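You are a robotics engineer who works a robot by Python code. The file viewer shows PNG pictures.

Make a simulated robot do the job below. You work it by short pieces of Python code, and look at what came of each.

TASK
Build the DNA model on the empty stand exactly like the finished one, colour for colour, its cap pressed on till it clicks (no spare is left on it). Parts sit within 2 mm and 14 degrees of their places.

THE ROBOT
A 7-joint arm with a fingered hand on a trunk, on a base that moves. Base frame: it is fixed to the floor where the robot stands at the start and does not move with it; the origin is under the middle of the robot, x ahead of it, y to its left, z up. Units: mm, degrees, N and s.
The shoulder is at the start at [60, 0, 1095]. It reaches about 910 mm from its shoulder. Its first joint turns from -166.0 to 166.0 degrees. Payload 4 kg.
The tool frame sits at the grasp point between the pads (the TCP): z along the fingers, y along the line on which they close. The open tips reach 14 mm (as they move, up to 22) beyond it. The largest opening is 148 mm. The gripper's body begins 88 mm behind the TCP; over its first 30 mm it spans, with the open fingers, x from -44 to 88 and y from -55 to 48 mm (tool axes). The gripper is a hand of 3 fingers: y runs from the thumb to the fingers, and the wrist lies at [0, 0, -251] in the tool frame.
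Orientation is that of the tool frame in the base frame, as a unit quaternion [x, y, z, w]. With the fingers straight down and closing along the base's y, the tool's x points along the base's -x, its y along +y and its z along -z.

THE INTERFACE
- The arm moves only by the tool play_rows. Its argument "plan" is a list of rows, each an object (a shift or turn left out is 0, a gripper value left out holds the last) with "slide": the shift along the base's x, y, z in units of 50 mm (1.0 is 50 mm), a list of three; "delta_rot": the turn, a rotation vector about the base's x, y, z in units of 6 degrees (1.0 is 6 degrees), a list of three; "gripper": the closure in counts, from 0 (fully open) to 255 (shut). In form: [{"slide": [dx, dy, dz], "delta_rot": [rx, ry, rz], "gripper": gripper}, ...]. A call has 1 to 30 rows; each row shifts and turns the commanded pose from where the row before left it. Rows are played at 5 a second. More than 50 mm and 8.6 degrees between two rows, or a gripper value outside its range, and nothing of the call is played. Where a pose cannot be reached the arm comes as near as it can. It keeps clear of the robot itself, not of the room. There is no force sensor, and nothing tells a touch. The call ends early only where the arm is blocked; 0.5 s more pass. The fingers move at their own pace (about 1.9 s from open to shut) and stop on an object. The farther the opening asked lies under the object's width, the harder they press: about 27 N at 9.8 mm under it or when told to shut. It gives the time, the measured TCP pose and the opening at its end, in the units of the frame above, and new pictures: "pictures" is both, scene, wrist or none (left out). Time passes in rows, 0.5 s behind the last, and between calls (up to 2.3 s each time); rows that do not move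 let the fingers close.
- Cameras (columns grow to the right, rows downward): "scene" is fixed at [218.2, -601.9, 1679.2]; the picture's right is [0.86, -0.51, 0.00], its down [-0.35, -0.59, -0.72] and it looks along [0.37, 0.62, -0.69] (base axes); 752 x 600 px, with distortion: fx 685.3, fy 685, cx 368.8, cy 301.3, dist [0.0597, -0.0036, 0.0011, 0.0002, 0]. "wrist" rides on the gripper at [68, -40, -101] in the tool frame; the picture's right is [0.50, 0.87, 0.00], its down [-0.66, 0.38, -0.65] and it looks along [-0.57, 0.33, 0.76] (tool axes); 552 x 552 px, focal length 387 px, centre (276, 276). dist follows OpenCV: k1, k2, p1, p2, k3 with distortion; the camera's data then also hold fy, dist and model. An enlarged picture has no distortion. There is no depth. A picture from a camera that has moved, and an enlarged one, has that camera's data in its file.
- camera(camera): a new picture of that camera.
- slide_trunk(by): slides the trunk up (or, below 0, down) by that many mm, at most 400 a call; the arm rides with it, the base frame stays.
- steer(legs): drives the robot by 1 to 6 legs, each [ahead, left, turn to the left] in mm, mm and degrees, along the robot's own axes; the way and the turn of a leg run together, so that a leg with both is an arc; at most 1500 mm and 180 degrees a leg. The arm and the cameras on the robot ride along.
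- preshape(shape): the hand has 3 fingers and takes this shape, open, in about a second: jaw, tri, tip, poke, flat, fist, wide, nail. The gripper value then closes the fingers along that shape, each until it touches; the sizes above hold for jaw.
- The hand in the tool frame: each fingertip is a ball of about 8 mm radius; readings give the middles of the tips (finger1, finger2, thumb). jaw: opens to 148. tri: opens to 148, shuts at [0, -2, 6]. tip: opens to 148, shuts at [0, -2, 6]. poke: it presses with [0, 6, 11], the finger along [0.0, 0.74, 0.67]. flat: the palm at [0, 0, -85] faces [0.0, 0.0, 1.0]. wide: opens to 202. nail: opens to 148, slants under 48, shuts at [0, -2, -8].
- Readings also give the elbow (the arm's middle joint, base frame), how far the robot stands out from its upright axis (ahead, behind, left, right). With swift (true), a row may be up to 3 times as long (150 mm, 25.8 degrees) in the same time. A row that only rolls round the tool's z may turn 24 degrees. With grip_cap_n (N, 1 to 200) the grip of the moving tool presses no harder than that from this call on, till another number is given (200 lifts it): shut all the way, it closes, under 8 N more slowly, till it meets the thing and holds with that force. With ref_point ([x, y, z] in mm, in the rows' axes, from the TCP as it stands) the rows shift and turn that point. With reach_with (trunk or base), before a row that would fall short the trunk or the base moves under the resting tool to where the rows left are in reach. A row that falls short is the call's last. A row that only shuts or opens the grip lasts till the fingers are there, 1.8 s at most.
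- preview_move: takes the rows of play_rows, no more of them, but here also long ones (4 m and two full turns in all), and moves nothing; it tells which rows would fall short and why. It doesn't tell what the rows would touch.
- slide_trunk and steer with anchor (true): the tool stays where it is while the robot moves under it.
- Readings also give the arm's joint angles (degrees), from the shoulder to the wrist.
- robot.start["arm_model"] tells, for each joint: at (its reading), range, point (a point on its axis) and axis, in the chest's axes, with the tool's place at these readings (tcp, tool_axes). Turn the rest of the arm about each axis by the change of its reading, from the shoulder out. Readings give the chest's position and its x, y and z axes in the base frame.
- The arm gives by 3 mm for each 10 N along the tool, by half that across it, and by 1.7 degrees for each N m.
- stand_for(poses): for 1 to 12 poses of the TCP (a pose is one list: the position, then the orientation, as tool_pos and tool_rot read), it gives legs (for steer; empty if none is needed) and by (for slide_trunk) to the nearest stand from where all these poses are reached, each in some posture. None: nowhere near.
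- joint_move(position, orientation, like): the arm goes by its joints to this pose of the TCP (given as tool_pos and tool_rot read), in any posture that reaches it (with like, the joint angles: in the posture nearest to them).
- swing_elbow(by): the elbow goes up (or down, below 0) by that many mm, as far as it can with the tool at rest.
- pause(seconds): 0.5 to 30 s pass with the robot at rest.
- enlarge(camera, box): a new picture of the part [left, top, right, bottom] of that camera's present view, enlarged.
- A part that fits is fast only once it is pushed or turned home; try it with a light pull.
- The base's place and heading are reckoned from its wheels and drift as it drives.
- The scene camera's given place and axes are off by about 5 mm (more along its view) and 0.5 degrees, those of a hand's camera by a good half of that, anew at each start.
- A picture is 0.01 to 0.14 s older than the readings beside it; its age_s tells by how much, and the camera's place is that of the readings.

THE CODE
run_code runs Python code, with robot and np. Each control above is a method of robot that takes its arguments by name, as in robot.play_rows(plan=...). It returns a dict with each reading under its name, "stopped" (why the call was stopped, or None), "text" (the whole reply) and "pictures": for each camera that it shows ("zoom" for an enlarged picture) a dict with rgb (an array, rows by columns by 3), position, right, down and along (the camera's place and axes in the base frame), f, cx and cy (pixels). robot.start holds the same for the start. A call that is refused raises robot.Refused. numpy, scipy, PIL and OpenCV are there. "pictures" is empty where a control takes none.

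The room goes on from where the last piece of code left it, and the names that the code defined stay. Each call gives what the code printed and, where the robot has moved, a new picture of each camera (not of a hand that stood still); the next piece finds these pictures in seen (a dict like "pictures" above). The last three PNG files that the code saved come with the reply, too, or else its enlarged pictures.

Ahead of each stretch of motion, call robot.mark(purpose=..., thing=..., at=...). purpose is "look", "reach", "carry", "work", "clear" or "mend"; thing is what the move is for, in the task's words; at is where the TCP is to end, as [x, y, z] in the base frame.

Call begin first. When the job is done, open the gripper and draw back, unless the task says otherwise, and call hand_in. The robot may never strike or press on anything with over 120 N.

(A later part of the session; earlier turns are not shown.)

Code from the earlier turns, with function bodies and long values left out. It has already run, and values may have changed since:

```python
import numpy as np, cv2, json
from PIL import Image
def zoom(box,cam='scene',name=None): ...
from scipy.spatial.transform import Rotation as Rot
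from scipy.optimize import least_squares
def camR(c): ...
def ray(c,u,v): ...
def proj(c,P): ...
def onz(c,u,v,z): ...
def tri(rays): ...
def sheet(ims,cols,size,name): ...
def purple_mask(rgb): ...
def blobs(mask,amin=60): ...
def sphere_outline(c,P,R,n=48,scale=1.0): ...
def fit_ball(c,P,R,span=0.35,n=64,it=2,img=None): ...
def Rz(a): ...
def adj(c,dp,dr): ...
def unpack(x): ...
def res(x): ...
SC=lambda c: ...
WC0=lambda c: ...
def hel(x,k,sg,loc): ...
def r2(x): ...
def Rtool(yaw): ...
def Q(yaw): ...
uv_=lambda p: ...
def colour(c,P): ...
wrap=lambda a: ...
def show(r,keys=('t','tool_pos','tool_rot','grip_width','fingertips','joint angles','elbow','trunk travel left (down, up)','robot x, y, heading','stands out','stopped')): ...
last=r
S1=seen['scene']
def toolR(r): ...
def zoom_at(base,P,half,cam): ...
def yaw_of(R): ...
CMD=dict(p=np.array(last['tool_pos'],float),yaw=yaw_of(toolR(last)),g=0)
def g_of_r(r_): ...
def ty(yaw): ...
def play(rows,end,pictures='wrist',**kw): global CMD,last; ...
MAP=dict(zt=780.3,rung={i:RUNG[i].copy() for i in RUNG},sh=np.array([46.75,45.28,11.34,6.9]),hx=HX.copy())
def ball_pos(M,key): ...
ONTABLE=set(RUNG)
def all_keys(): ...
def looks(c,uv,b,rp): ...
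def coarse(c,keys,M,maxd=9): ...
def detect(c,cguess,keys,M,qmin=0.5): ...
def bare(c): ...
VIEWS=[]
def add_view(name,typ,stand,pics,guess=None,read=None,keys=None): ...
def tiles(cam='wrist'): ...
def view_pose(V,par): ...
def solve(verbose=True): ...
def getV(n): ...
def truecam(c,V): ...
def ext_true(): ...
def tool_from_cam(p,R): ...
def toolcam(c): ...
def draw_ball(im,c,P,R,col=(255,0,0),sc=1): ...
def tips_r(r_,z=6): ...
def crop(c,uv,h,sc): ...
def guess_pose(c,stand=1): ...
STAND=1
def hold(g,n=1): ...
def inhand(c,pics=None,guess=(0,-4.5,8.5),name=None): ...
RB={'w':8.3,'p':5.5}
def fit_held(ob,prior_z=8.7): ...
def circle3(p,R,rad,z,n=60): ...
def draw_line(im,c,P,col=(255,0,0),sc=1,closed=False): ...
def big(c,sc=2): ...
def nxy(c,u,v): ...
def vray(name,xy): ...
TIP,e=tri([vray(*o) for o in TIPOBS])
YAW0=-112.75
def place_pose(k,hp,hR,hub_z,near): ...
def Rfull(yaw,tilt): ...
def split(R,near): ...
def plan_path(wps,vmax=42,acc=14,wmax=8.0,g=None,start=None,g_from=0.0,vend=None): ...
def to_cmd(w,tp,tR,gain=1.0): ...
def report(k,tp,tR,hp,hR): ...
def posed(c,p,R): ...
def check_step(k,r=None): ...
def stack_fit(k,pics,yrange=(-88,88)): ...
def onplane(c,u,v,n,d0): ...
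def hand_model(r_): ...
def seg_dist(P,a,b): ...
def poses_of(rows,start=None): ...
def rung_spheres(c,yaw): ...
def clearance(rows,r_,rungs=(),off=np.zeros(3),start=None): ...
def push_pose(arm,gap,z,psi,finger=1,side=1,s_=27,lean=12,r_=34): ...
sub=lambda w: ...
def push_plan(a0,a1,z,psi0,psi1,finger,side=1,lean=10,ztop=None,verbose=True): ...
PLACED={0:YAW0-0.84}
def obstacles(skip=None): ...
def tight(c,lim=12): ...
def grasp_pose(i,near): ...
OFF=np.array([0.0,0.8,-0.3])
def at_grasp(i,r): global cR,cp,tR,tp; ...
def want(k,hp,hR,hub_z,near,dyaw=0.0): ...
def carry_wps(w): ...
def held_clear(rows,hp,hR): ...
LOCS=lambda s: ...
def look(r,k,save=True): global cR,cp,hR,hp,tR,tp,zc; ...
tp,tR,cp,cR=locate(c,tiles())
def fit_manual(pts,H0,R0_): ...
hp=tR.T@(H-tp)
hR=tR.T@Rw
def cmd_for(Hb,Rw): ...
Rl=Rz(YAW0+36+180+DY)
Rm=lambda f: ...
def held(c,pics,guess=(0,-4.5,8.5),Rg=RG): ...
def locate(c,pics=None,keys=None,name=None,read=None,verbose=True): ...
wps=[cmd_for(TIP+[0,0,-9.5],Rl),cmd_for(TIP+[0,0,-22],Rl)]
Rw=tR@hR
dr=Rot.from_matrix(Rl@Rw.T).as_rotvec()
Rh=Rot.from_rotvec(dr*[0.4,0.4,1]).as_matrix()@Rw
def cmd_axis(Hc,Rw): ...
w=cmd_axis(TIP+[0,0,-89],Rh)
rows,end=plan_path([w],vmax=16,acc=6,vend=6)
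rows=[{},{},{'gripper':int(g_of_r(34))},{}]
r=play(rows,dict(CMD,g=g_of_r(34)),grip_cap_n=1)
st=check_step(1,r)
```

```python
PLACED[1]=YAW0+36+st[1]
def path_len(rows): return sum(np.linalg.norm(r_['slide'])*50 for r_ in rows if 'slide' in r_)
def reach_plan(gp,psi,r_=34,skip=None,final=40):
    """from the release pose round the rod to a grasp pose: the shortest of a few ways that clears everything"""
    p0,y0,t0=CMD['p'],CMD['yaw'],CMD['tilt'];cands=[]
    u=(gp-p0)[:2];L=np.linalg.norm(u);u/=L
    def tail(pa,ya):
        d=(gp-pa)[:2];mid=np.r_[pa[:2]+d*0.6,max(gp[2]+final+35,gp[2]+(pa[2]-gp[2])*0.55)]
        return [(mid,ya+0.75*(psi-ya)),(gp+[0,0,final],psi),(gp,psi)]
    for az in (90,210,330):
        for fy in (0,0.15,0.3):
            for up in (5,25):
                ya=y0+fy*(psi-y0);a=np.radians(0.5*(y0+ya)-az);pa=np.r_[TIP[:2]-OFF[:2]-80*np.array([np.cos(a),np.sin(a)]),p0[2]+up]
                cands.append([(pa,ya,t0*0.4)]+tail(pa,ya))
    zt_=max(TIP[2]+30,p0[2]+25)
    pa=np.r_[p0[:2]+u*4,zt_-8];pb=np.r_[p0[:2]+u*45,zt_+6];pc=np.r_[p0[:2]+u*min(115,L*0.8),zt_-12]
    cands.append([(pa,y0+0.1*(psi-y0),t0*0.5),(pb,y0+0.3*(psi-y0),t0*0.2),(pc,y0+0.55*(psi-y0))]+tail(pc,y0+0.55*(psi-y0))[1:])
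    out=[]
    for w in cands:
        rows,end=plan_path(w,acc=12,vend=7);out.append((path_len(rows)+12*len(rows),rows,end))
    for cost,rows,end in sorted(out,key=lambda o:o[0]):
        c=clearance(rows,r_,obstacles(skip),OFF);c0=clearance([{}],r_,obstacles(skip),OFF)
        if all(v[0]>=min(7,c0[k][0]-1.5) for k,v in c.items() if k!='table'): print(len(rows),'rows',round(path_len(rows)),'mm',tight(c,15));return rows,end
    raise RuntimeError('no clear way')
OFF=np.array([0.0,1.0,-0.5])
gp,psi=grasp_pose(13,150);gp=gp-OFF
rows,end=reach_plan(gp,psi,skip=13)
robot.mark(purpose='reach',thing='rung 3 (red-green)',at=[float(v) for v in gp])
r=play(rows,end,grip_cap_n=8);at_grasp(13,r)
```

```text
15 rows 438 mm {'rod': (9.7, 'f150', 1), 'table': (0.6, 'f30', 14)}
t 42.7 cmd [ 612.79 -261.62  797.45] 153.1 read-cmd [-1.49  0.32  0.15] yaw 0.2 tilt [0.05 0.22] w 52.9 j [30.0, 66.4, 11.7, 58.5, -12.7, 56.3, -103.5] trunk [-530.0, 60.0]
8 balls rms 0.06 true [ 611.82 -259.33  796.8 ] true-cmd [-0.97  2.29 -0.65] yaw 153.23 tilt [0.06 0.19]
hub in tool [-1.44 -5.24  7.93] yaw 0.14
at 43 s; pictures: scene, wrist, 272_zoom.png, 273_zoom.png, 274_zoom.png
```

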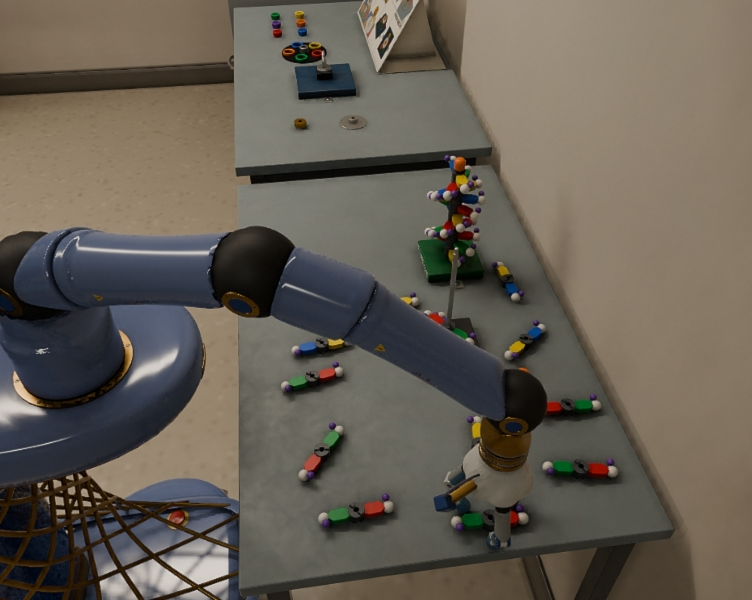

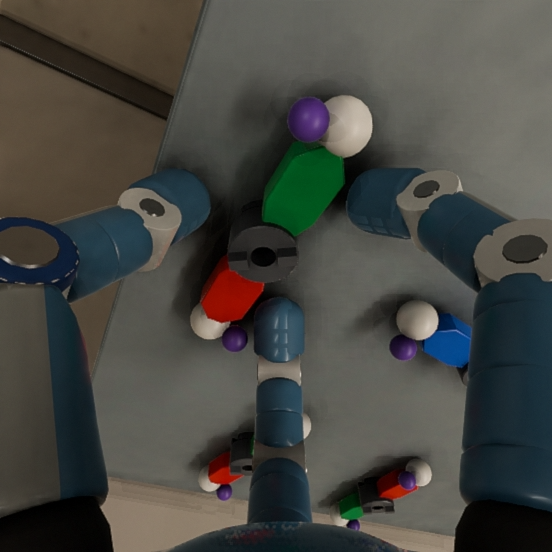

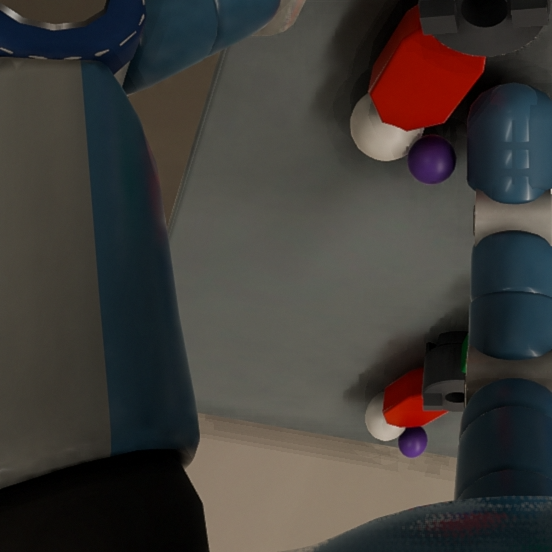

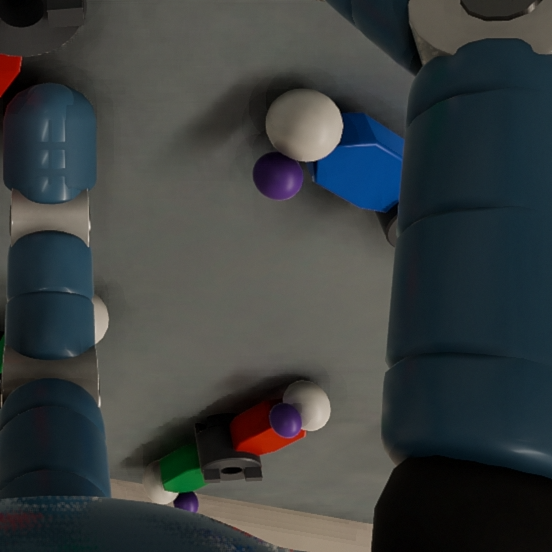

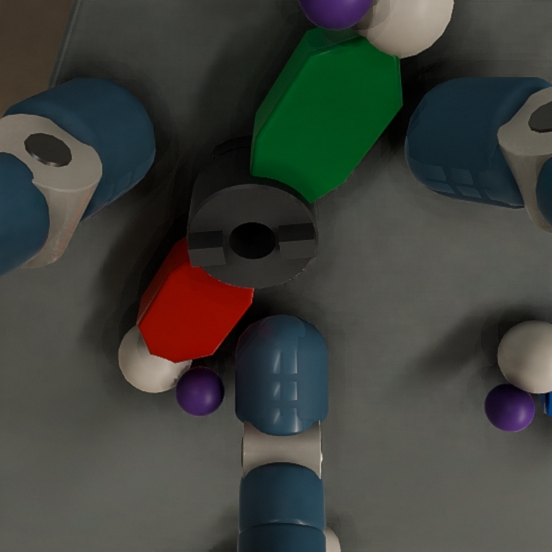

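```python
def grip(i,cap=8,n=4):
    global hp,hR
    r=play(*hold(255,n),grip_cap_n=cap);print(r['fingertips'])
    ONTABLE.discard(i)
    zc=zoom([170,70,410,370],'wrist');hp,hR=held(r['pictures']['wrist'],[zc],(0,-4.5,7.5))
    print([np.round(hR.T@(np.array(t)-hp),1).tolist() for t in r['fingertips']])
    Image.fromarray(zc['rgb']).save('a.png');return r
r=grip(13)
```

```text
t 44.8 cmd [ 612.79 -261.62  797.45] 153.1 read-cmd [-1.29  0.22  0.55] yaw 0.08 tilt [0.03 0.11] w 24.3 j [30.0, 66.3, 11.7, 58.6, -12.7, 56.3, -103.5] trunk [-530.0, 60.0]
[[11.6, 8.3, 2.5], [-14.4, 10.2, 3.5], [-0.4, -18.4, 5.9]]
held 4 [-2.23 -5.01  6.34] [-2.64  1.91 -4.46] max res 0.05
[[12.9, -14.5, 2.8], [-13.2, -14.3, 2.6], [2.9, 13.2, 1.0]]
at 45 s; pictures: scene, wrist, a.png
```

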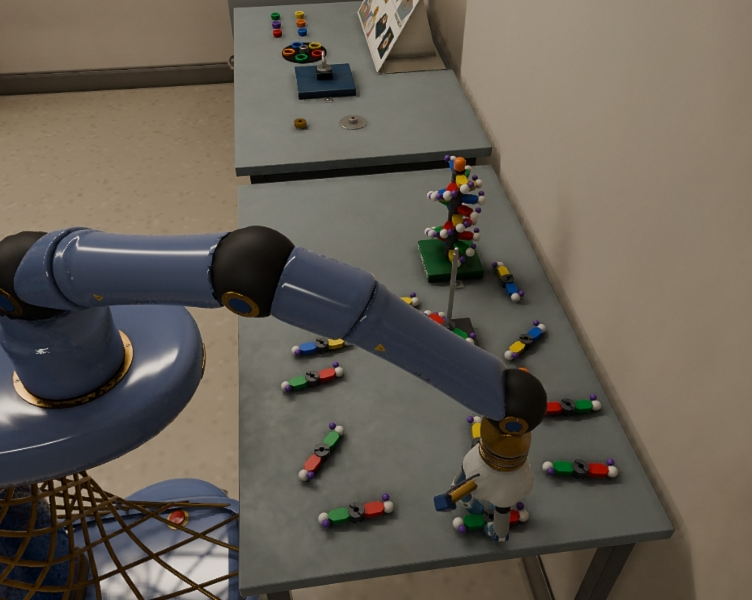

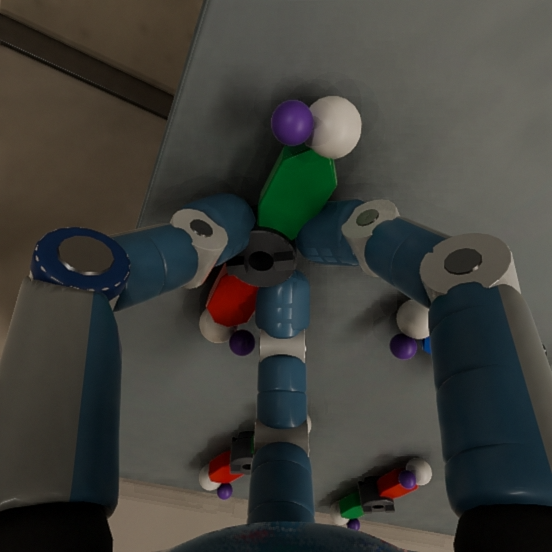

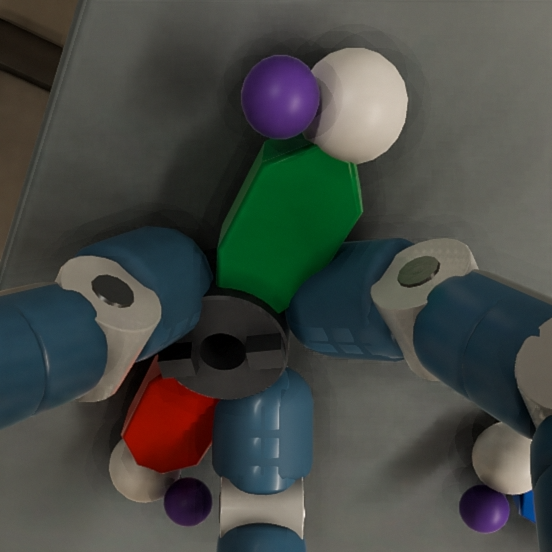

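```python
r=robot.pause(seconds=0.5);print(r['t'],r['fingertips'],r['grip_width'])
c=robot.camera(camera='wrist')['pictures']['wrist'];zc=zoom([170,70,410,370],'wrist');hp,hR=held(c,[zc],hp,hR)
print([np.round(hR.T@(np.array(t)-hp),1).tolist() for t in r['fingertips']]);Image.fromarray(big(zc)).save('a.png')
```

```text
45.3 [[11.6, 8.3, 2.5], [-13.1, 9.2, 4.5], [-0.4, -18.4, 5.9]] 22.9
held 4 [-2.19 -5.26  6.53] [-3.33  2.   -4.66] max res 0.05
[[12.7, -14.8, 2.7], [-12.0, -13.6, 1.6], [2.9, 12.9, 1.3]]
at 45 s; pictures: scene, wrist, a.png
```

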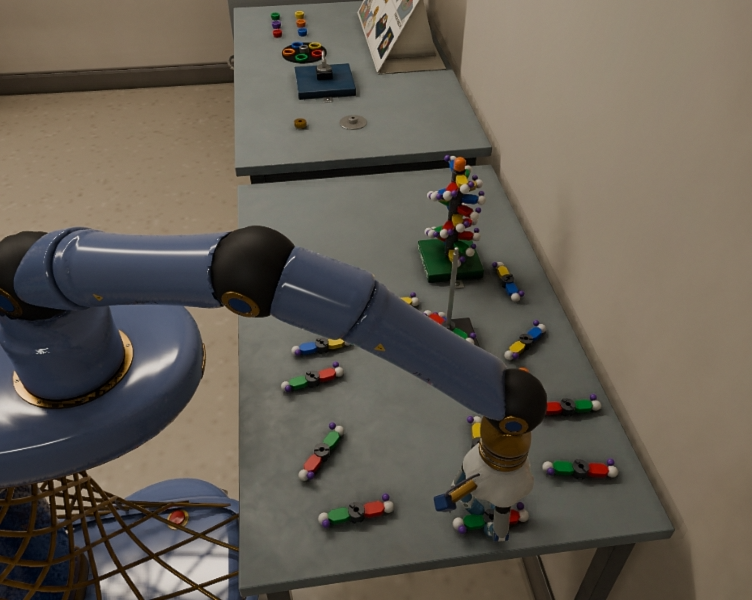

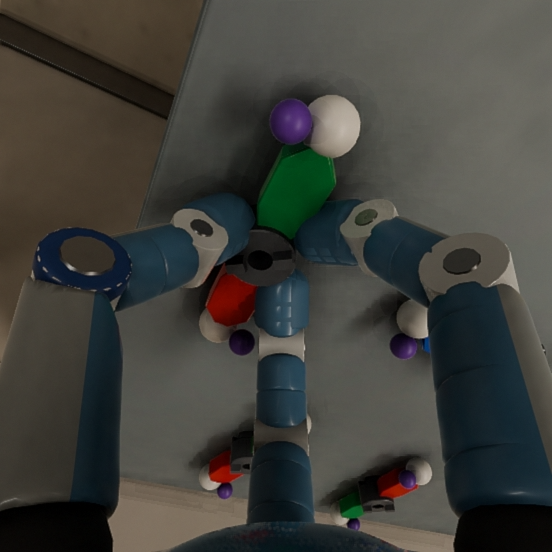

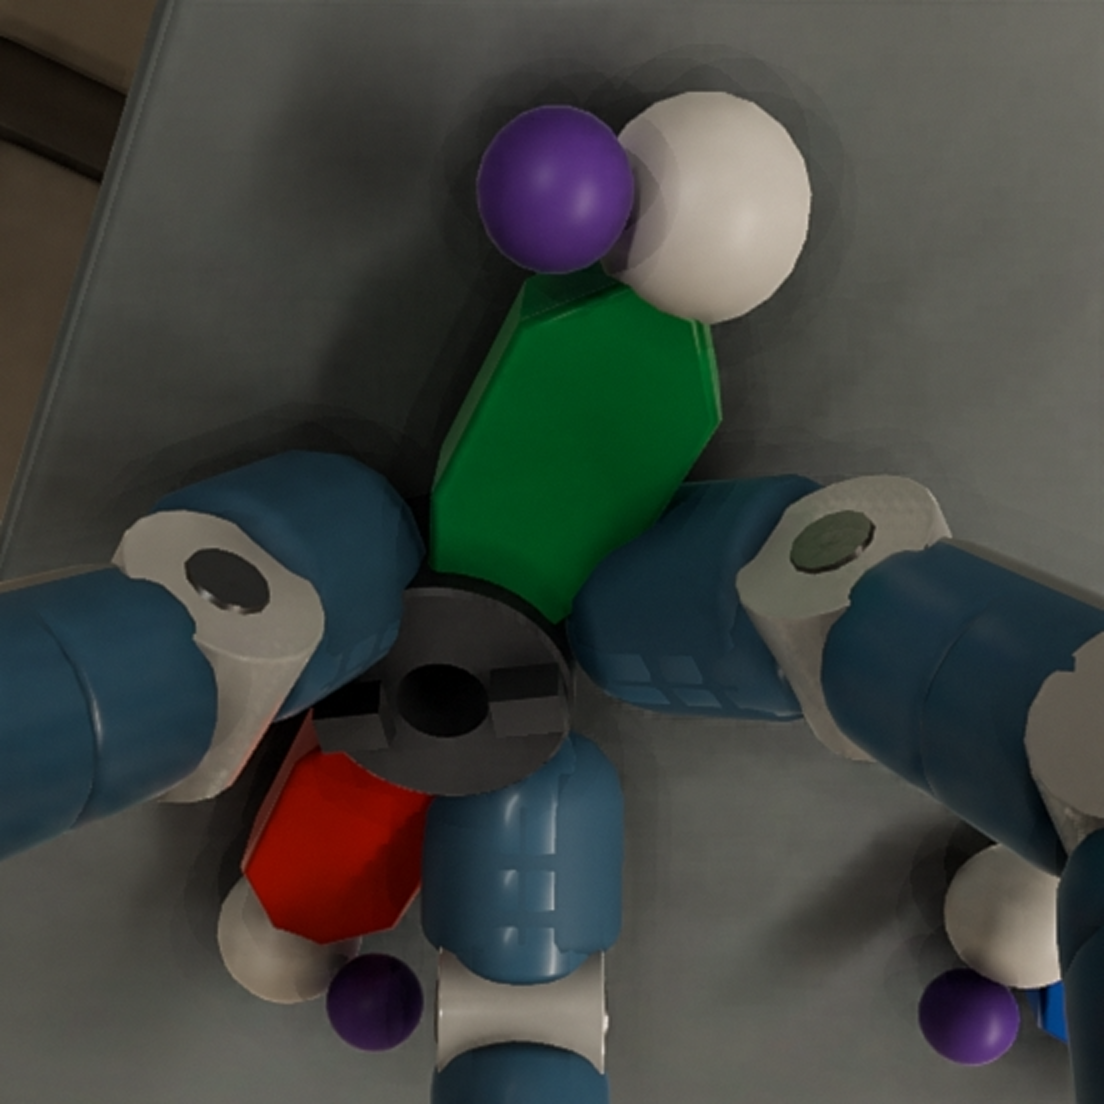

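```python
r=play([{},{},{}],dict(CMD),grip_cap_n=4);print(r['fingertips'])
zc=zoom([170,70,410,370],'wrist');hp,hR=held(r['pictures']['wrist'],[zc],hp,hR)
print([np.round(hR.T@(np.array(t)-hp),1).tolist() for t in r['fingertips']]);Image.fromarray(big(zc)).save('a.png')
```

```text
t 46.4 cmd [ 612.79 -261.62  797.45] 153.1 read-cmd [-1.29  0.22  0.65] yaw 0.08 tilt [0.03 0.11] w 23.0 j [30.0, 66.3, 11.7, 58.6, -12.7, 56.3, -103.5] trunk [-530.0, 60.0]
[[15.4, 9.0, 4.7], [-15.4, 8.9, 4.8], [0.0, -19.4, 6.2]]
held 4 [-3.43 -5.28  8.16] [-0.98  0.13 -3.  ] max res 0.08
[[18.1, -15.3, 3.2], [-12.7, -13.6, 3.2], [4.2, 13.9, 2.2]]
at 46 s; pictures: scene, wrist, a.png
```

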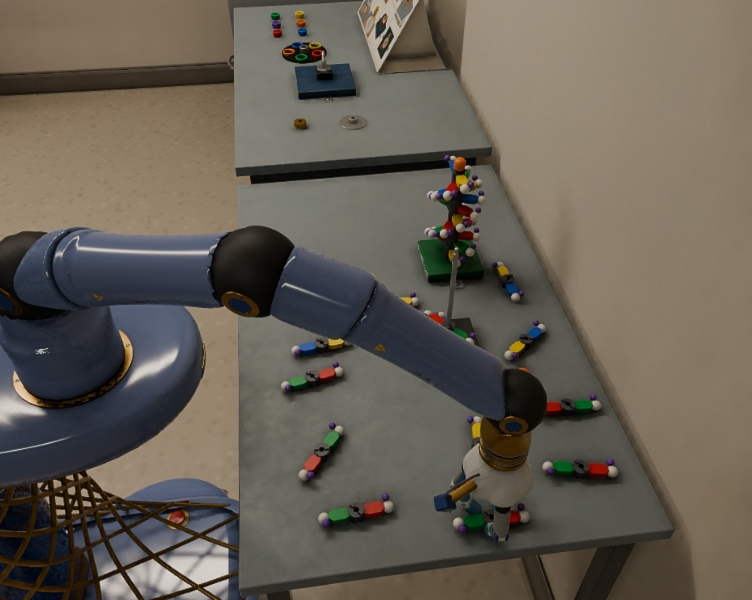

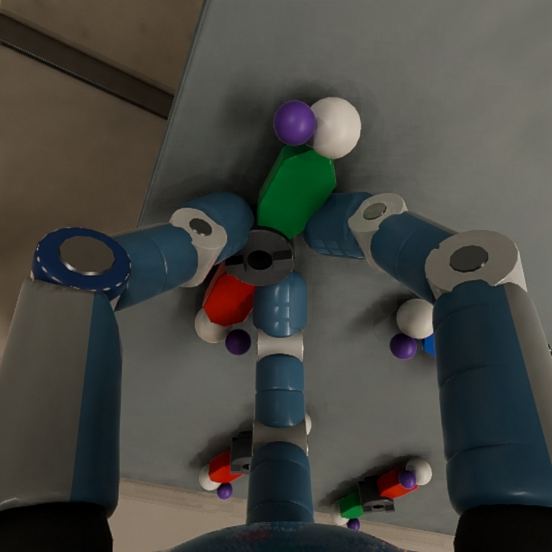

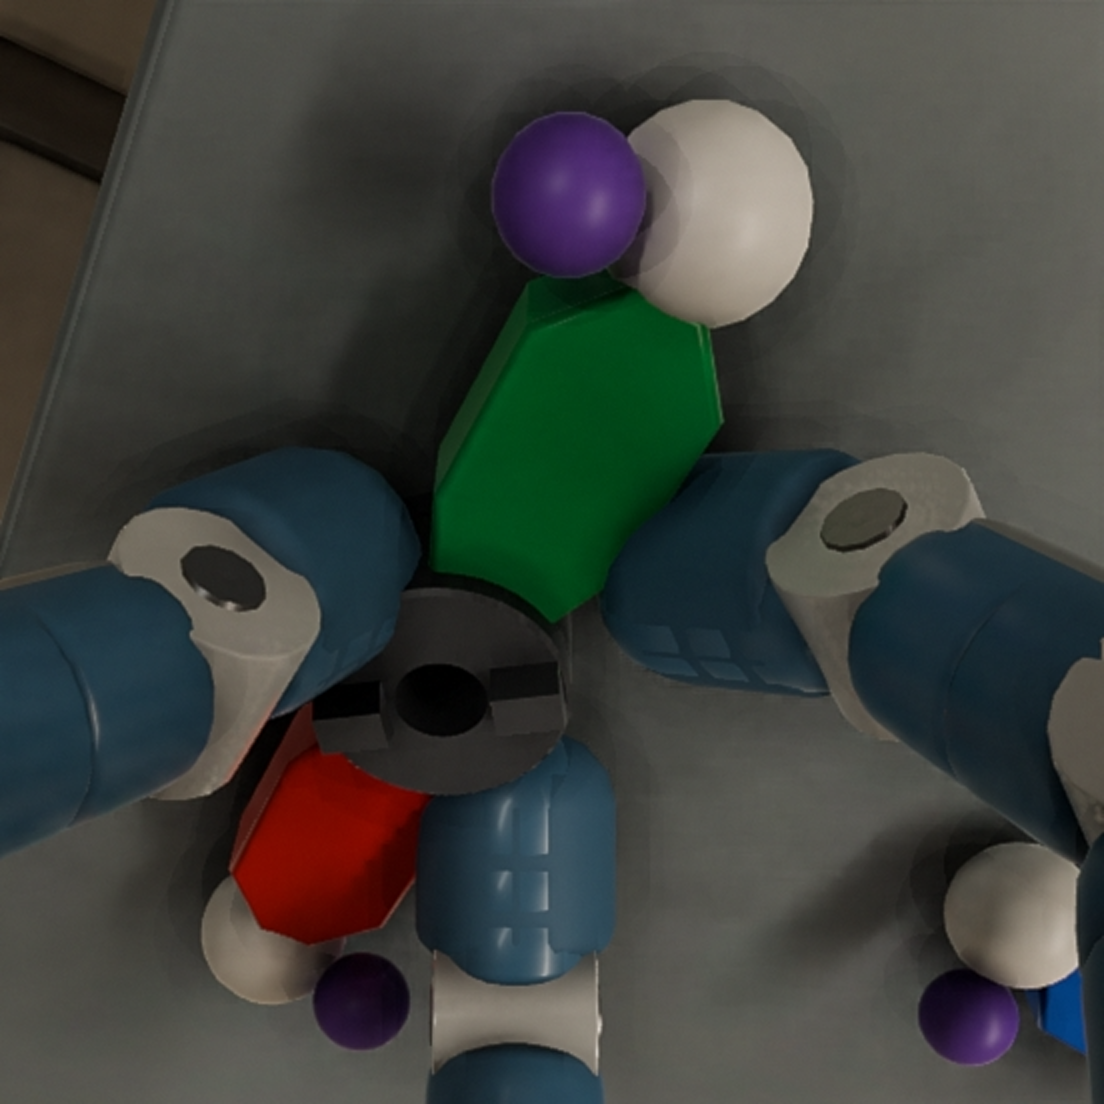

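```python
robot.mark(purpose='carry',thing='rung 3 (red-green)',at=[752.0,34.0,936.0])
rows,end=plan_path([(CMD['p']+[1,3,24],CMD['yaw'])],vmax=10,acc=5,vend=8)
r=play(rows,end,grip_cap_n=6);print(r['fingertips'])
zc=zoom([170,70,410,370],'wrist');hp,hR=held(r['pictures']['wrist'],[zc],hp,hR)
print([np.round(hR.T@(np.array(t)-hp),1).tolist() for t in r['fingertips']]);Image.fromarray(big(zc)).save('a.png')
```

```text
t 47.5 cmd [ 613.79 -258.62  821.45] 153.1 read-cmd [ 0.61  1.42 -1.05] yaw 0.08 tilt [ 0.11 -0.03] w 25.0 j [29.8, 63.8, 12.0, 59.3, -12.5, 58.0, -103.2] trunk [-530.0, 60.0]
[[15.3, 9.1, 4.4], [-14.1, 8.8, 3.9], [0.1, -18.1, 5.0]]
held 4 [-3.14 -5.41  6.77] [-1.29  0.75 -3.19] max res 0.03
[[17.6, -15.6, 1.8], [-11.7, -13.6, 2.7], [4.0, 12.5, 2.0]]
at 48 s; pictures: scene, wrist, a.png
```

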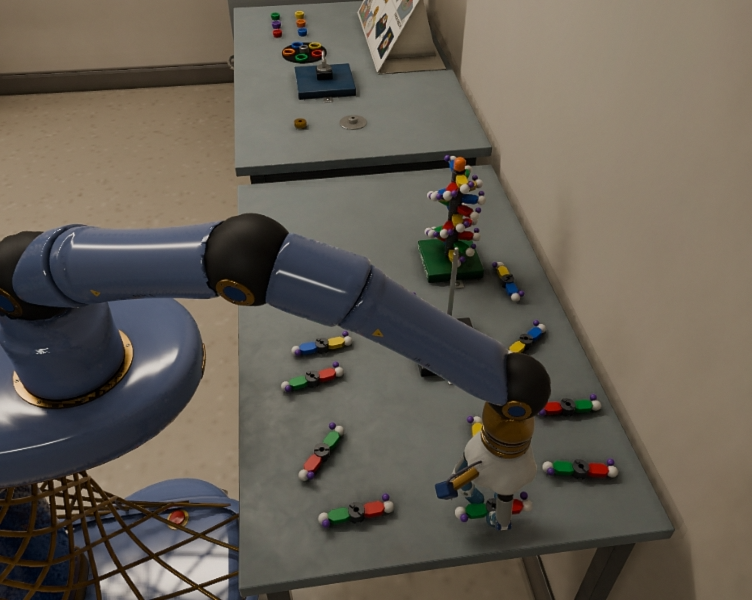

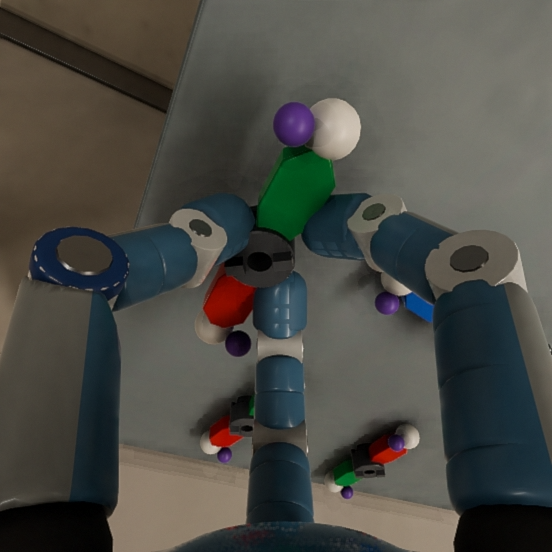

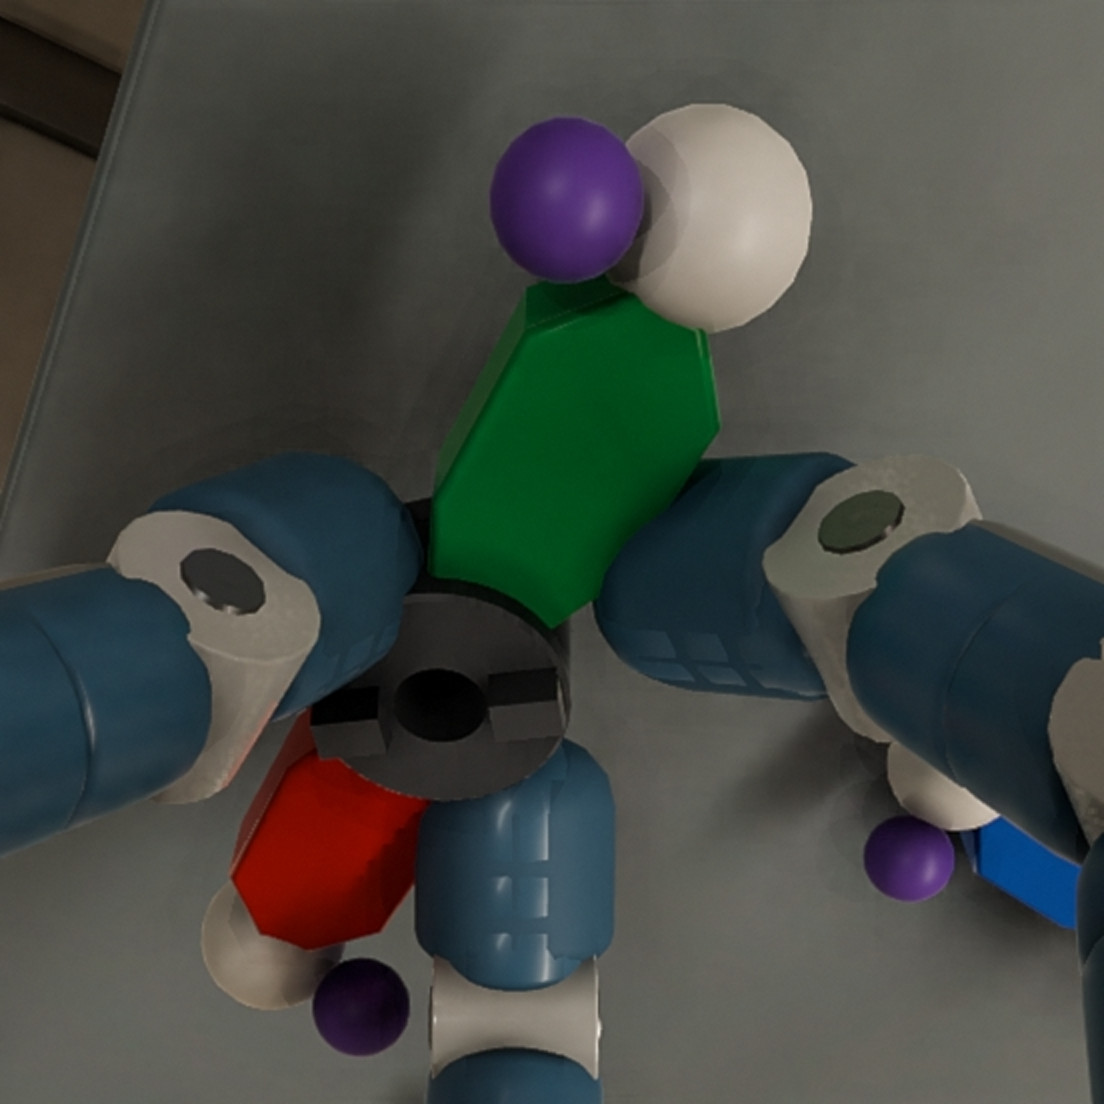

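```python
DY=0.0
def carry_wps(w,lift=45):
    p0,y0,t0=CMD['p'],CMD['yaw'],CMD['tilt'];pp,psi,t1=w
    d=pp-p0;L=np.linalg.norm(d[:2]);u=d[:2]/L
    a=np.r_[p0[:2]+u*3,max(p0[2]+15,797+lift)]
    b=np.r_[p0[:2]+u*max(3,min(L*0.5,L-120)),pp[2]-30]
    c=np.r_[pp[:2]-u*55,pp[2]+12]
    e=np.r_[pp[:2]-u*5,pp[2]+7]
    m=lambda f:(y0+f*(psi-y0),t0+f*(t1-t0))
    return [(a,*m(0.04)),(b,*m(0.65)),(c,*m(0.92)),(e,*m(1)),(pp,*m(1))]
def carry(k,near,name,hover=9,off=(0.1,1.3,-0.4),**kw):
    w=want(k,hp,hR,TIP[2]+8.5+hover,near,DY);w=(w[0]-np.array(off),w[1],w[2])
    rows,end=plan_path(carry_wps(w),vmax=38,acc=10,vend=6);hc=held_clear(rows,hp,hR);c=clearance(rows,20,obstacles(),OFF)
    print(len(rows),tight(c,15),hc)
    assert hc>8 and all(v[0]>6 for k_,v in c.items() if k_!='table')
    robot.mark(purpose='carry',thing=name,at=[float(w[0][0]),float(w[0][1]),float(max(936,MAP['hx'][2]+17*k+8))])
    r=play(rows,end,**kw);print(r['fingertips']);look(r,k);return r
r=carry(2,139,'rung 3 (red-green)')
```

```text
16 {'rod': (13.7, 'f270', 15)} 16.7
t 51.0 cmd [ 750.18   36.82 1036.51] 136.1 read-cmd [-0.38 -0.22 -1.01] yaw 0.26 tilt [-0.04 -1.34] w 24.8 j [-1.9, 42.0, 12.1, 61.3, -9.7, 77.3, -55.4] trunk [-530.0, 60.0]
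[[14.8, 8.7, 3.5], [-14.1, 8.8, 3.9], [0.1, -18.1, 5.0]]
held 4 [-3.85 -5.2   7.88] [-1.9   0.59 -4.1 ] max res 0.02
13 balls rms 0.14 true [ 749.96   38.34 1036.44] true-cmd [-0.22  1.52 -0.07] yaw 136.16 tilt [ 0.01 -1.41]
joint 3 scene balls, shift [ 0.04 -0.03 -0.02 -0.15  0.12 -0.  ] in hand [-3.89 -5.2   7.9 ]
hub bottom - tip [ 0.53 -0.14  8.19] rung tilt [-0.71 -0.24] yaw err 1.01
at 51 s; pictures: scene, wrist, a.png
```

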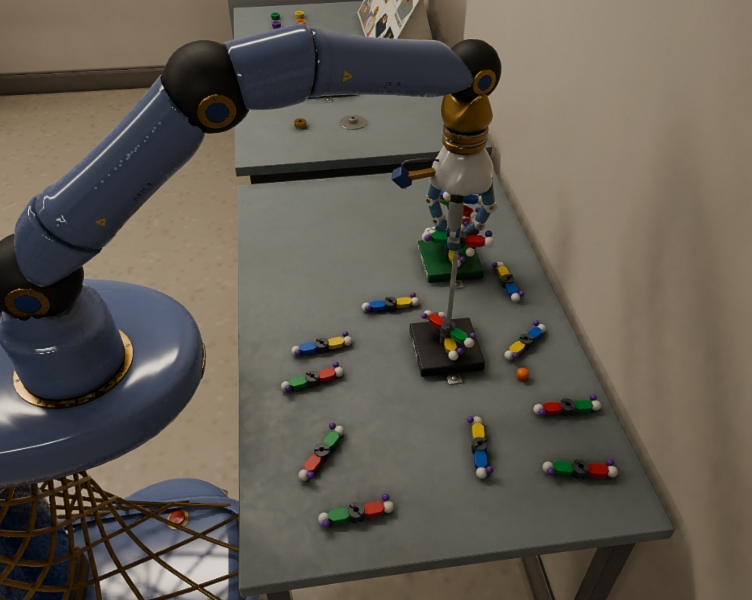

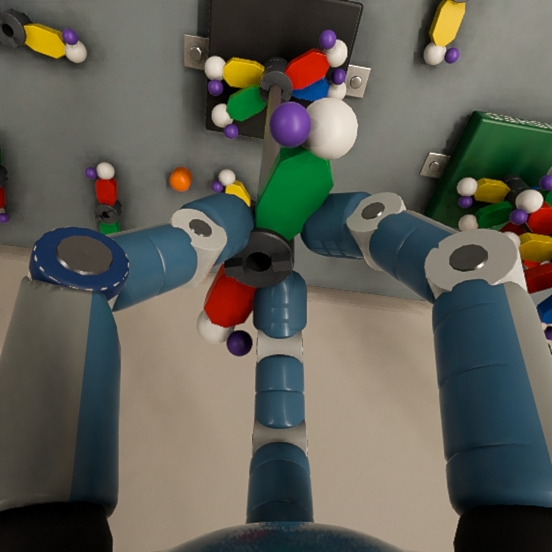

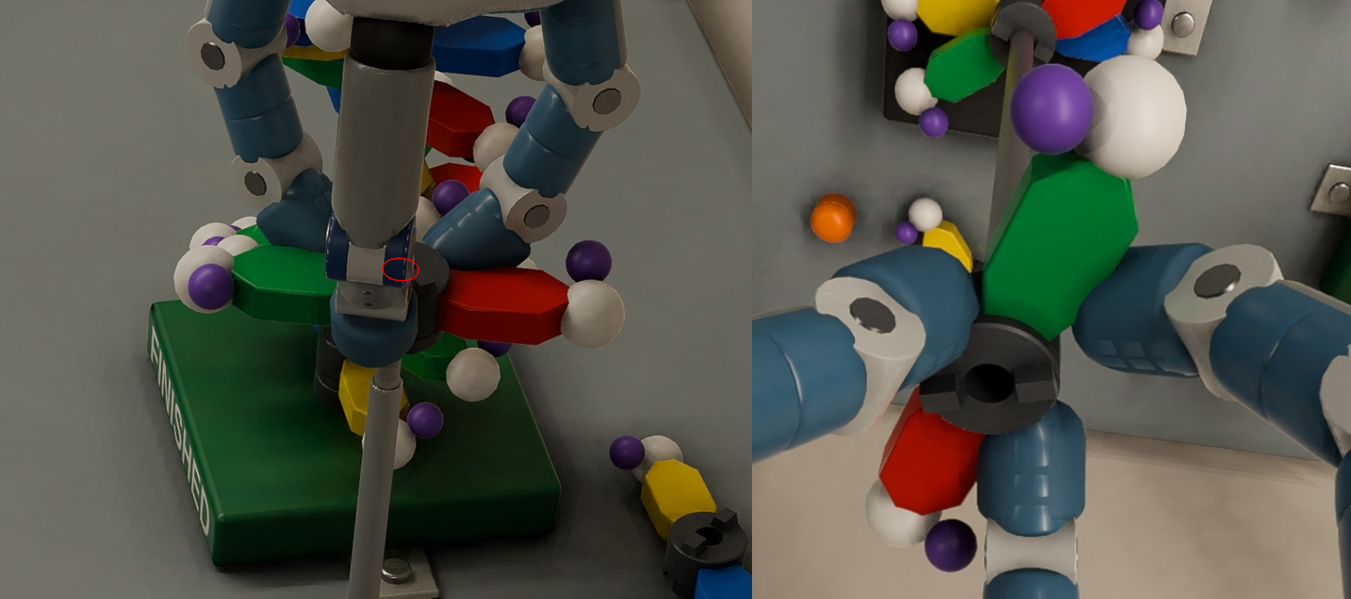

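```python
def level(k):
    Rw=tR@hR;y=yaw_of(Rw);t=YAW0+36*k+DY;return Rz(y+((t-y+90)%180-90))
def thread(k,depth=-22):
    Rl=level(k)
    wps=[cmd_for(TIP+[0,0,1],Rl),cmd_for(TIP+[0,0,depth],Rl)]
    rows,end=plan_path(wps,vmax=5.5,wmax=2.5,acc=4,vend=5.5);r=play(rows,end);print(len(rows),r['fingertips']);look(r,k);return r
r=thread(2)
```

```text
t 52.6 cmd [ 749.97   37.01 1006.28] 135.1 read-cmd [ 0.53  0.89 -0.18] yaw 0.27 tilt [-0.7 -1.7] w 24.8 j [-2.2, 43.7, 11.6, 63.6, -10.0, 74.0, -53.9] trunk [-530.0, 60.0]
6 [[14.8, 8.7, 3.5], [-14.1, 8.8, 3.9], [0.1, -18.1, 5.0]]
held 4 [-3.68 -5.27  7.73] [-1.9   0.72 -4.2 ] max res 0.03
10 balls rms 0.11 true [ 750.65   39.03 1006.5 ] true-cmd [0.68 2.02 0.21] yaw 135.14 tilt [-0.73 -1.59]
joint 3 scene balls, shift [ 0.22 -0.   -0.34  0.37 -0.31  0.  ] in hand [-3.83 -5.11  8.06]
hub bottom - tip [  0.96   0.7  -21.88] rung tilt [-0.33 -0.66] yaw err 0.09
at 53 s; pictures: scene, wrist, a.png
```

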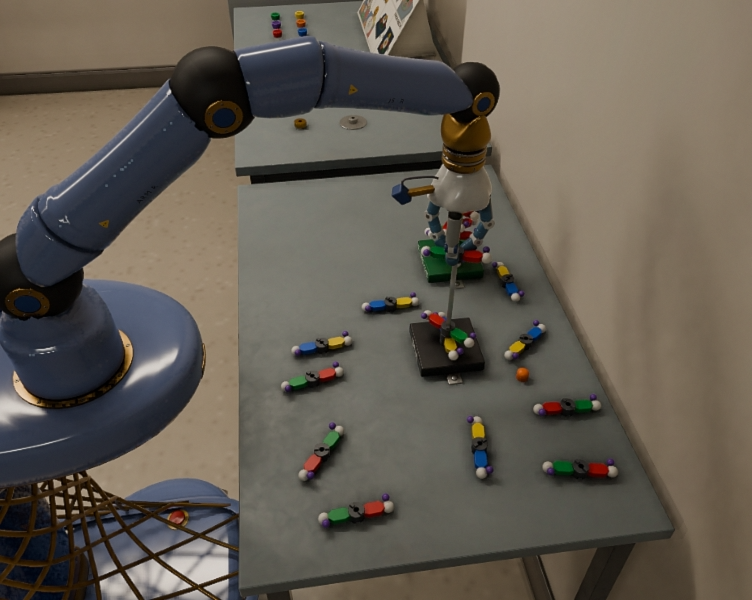

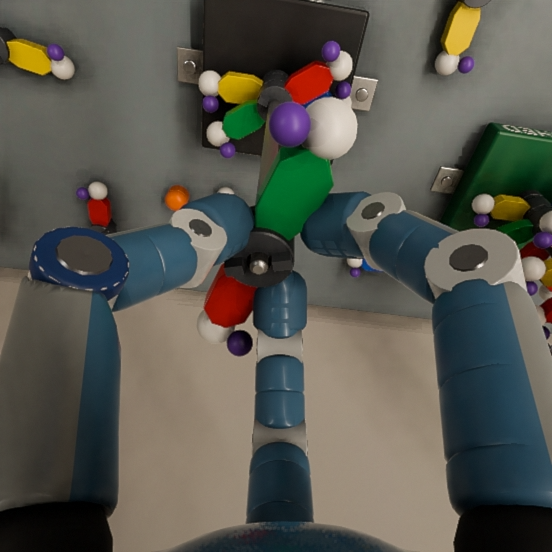

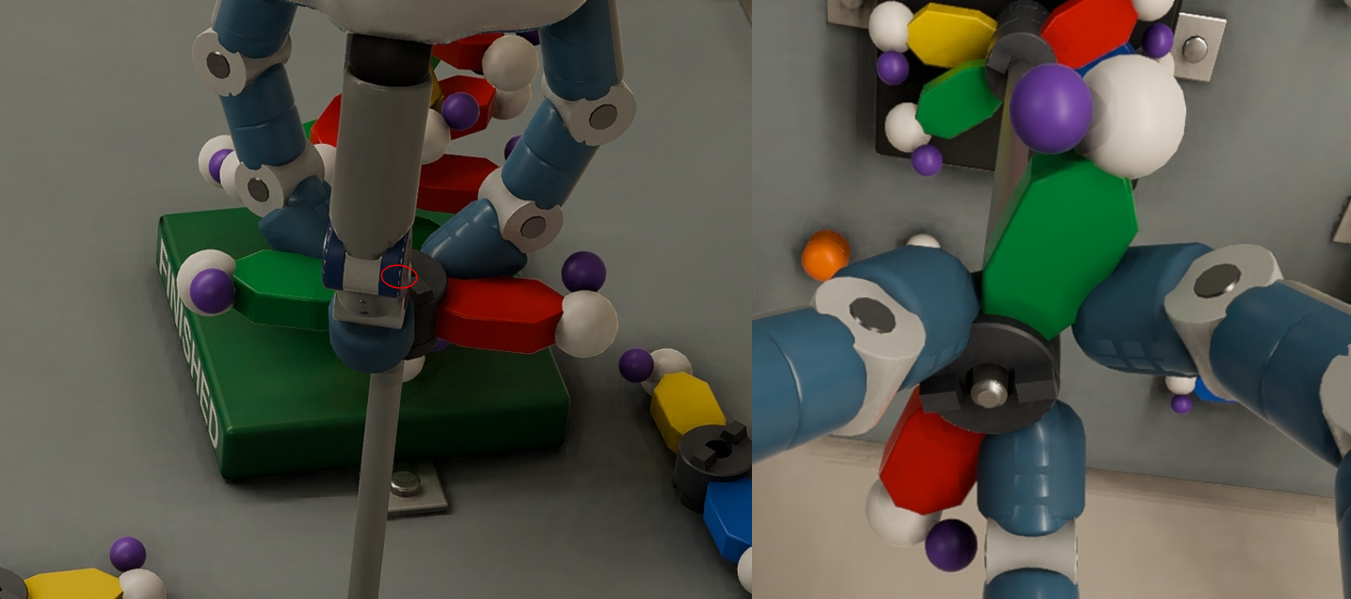

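```python
TIP=TIP+[0.35,0.4,-0.2]
def lower(k,gap=1.0):
    Rw=tR@hR;dr=Rot.from_matrix(level(k)@Rw.T).as_rotvec();Rh=Rot.from_rotvec(dr*[0.5,0.5,1]).as_matrix()@Rw
    z=max(TIP[2]-(75.5+hp[2]),MAP['hx'][2]+17*k+gap)
    w=cmd_axis(np.r_[TIP[:2],z],Rh)
    rows,end=plan_path([w],vmax=18,acc=7,vend=5);r=play(rows,end);print(len(rows),r['fingertips']);return r
def held_yaw(r,k):
    """heading of the rung on the rod, from the near ball pair and the scene camera"""
    global tp,tR,cp,cR
    c=r['pictures']['wrist'];tp,tR,cp,cR=locate(c,tiles());H=tp+tR@hp;Rw=tR@hR
    zc=zoom([170,70,410,370],'wrist');zs=truecam(zoom_at(S1,H,48,'scene'),getV('S'));ob=[]
    for pc,sig in ((zs,0.15),(posed(zc,cp,cR),0.1)):
        for (b,sg),loc in LOCS(MAP['sh']).items():
            P=H+Rw@np.array(loc);uv=proj(pc,P)[0];D=(P-pc['position'])@pc['along'];rp=RB[b]*pc['f']/D
            if not(rp<uv[0]<pc['rgb'].shape[1]-rp and rp<uv[1]<pc['rgb'].shape[0]-rp) or not looks(pc,uv,b,rp): continue
            uv2,rr,q=fit_ball(pc,P,RB[b],span=0.33,n=96,it=3)
            if q>0.5 and abs(rr/RB[b]-1)<0.06: ob.append((pc,np.array(loc),uv2,D,sig))
    ps=lambda x:(H+x[:3],Rot.from_rotvec(np.radians(x[3:])).as_matrix()@Rw)
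    def f(x):
        p,R=ps(x);return np.r_[np.concatenate([(proj(pc,p+R@loc)[0]-uv)*D/pc['f']/sig for pc,loc,uv,D,sig in ob]),(p-TIP)[:2]/0.4,x[2]/1.5,np.degrees(R[:2,2])/1.5]
    x=least_squares(f,np.zeros(6),loss='soft_l1').x;H,Rw=ps(x);e=(yaw_of(Rw)-YAW0-36*k+90)%180-90
    print(len(ob),'balls; over seat',round(H[2]-MAP['hx'][2]-17*k,1),'xy',(H-TIP)[:2],'tilt',np.degrees(Rw[:2,2]),'yaw err',round(e,2))
    Image.fromarray(np.hstack([zs['rgb'],cv2.resize(zc['rgb'],(599,599))])).save('a.png');return e
r=lower(2);e=held_yaw(r,2)
```

```text
t 54.4 cmd [749.44  36.86 935.86] 135.0 read-cmd [-0.54  0.74 -0.66] yaw 0.2 tilt [-0.94 -1.97] w 24.8 j [-2.5, 47.5, 10.8, 69.3, -11.1, 64.6, -52.7] trunk [-530.0, 60.0]
7 [[14.8, 8.7, 3.5], [-14.1, 8.8, 3.9], [0.1, -18.1, 5.0]]
6 balls rms 0.11 true [749.85  38.3  936.28] true-cmd [0.41 1.44 0.42] yaw 135.24 tilt [-0.96 -1.92]
5 balls; over seat 75.7 xy [-0.14 -0.21] tilt [ 0.14 -0.25] yaw err 1.1
at 54 s; pictures: scene, wrist, a.png
```

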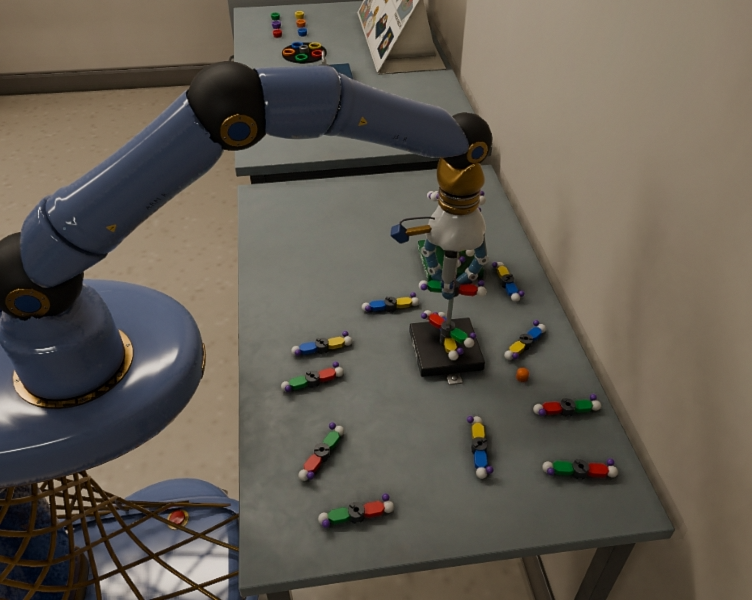

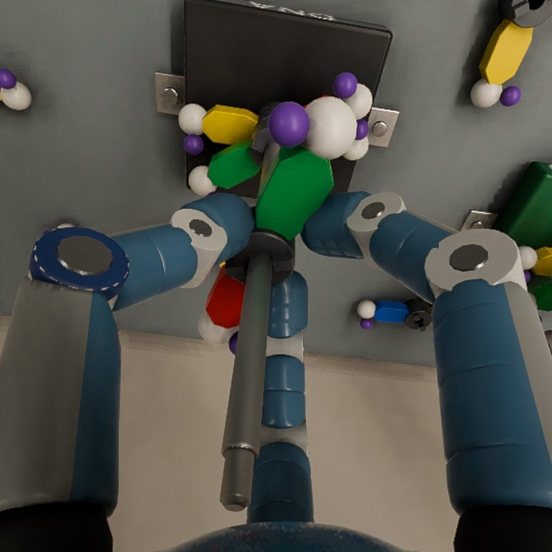

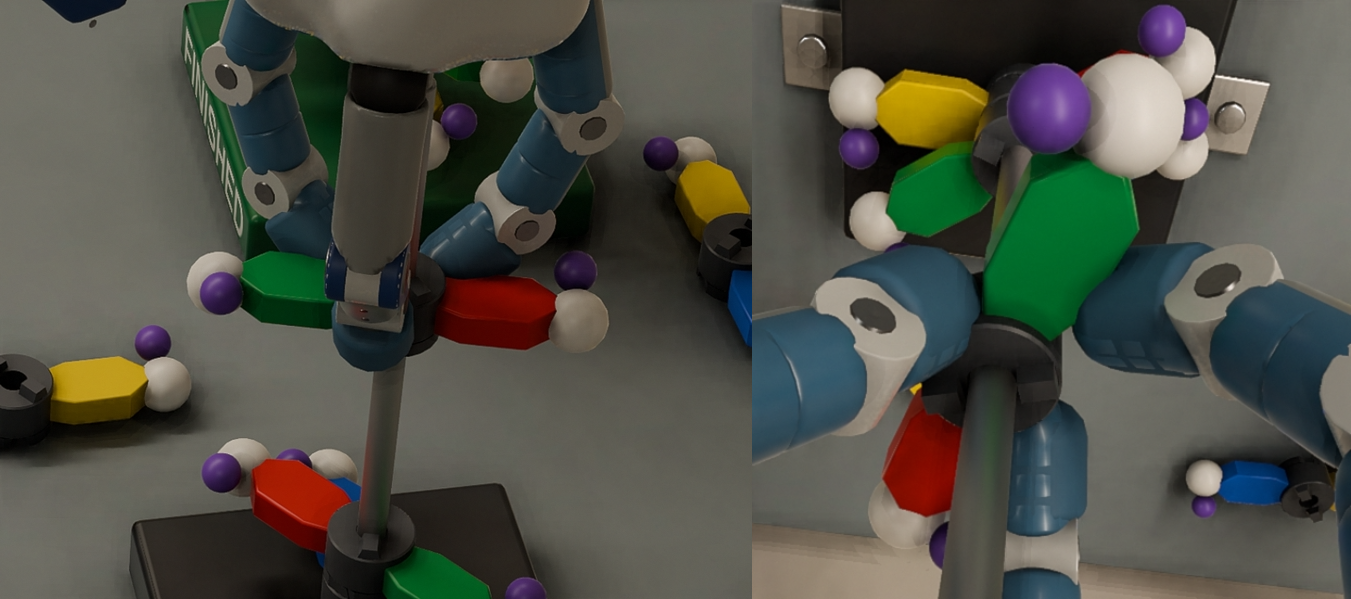

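```python
robot.mark(purpose='clear',thing='rung 3 (red-green)',at=[float(v) for v in CMD['p']])
r=play([{},{}],dict(CMD),grip_cap_n=1);print(r['fingertips']);e=held_yaw(r,2)
```

```text
t 55.3 cmd [749.44  36.86 935.86] 135.0 read-cmd [-1.04  0.34 -0.76] yaw 0.2 tilt [-1.04 -1.93] w 25.2 j [-2.4, 47.5, 10.8, 69.4, -11.1, 64.6, -52.7] trunk [-530.0, 60.0]
[[17.5, 9.9, 4.8], [-15.9, 10.2, 5.5], [0.1, -18.1, 5.0]]
5 balls rms 0.12 true [749.35  37.72 936.14] true-cmd [-0.09  0.86  0.28] yaw 135.21 tilt [-0.97 -1.88]
5 balls; over seat 75.2 xy [-0.05 -0.38] tilt [ 0.35 -0.03] yaw err -0.56
at 55 s; pictures: scene, wrist, a.png
```

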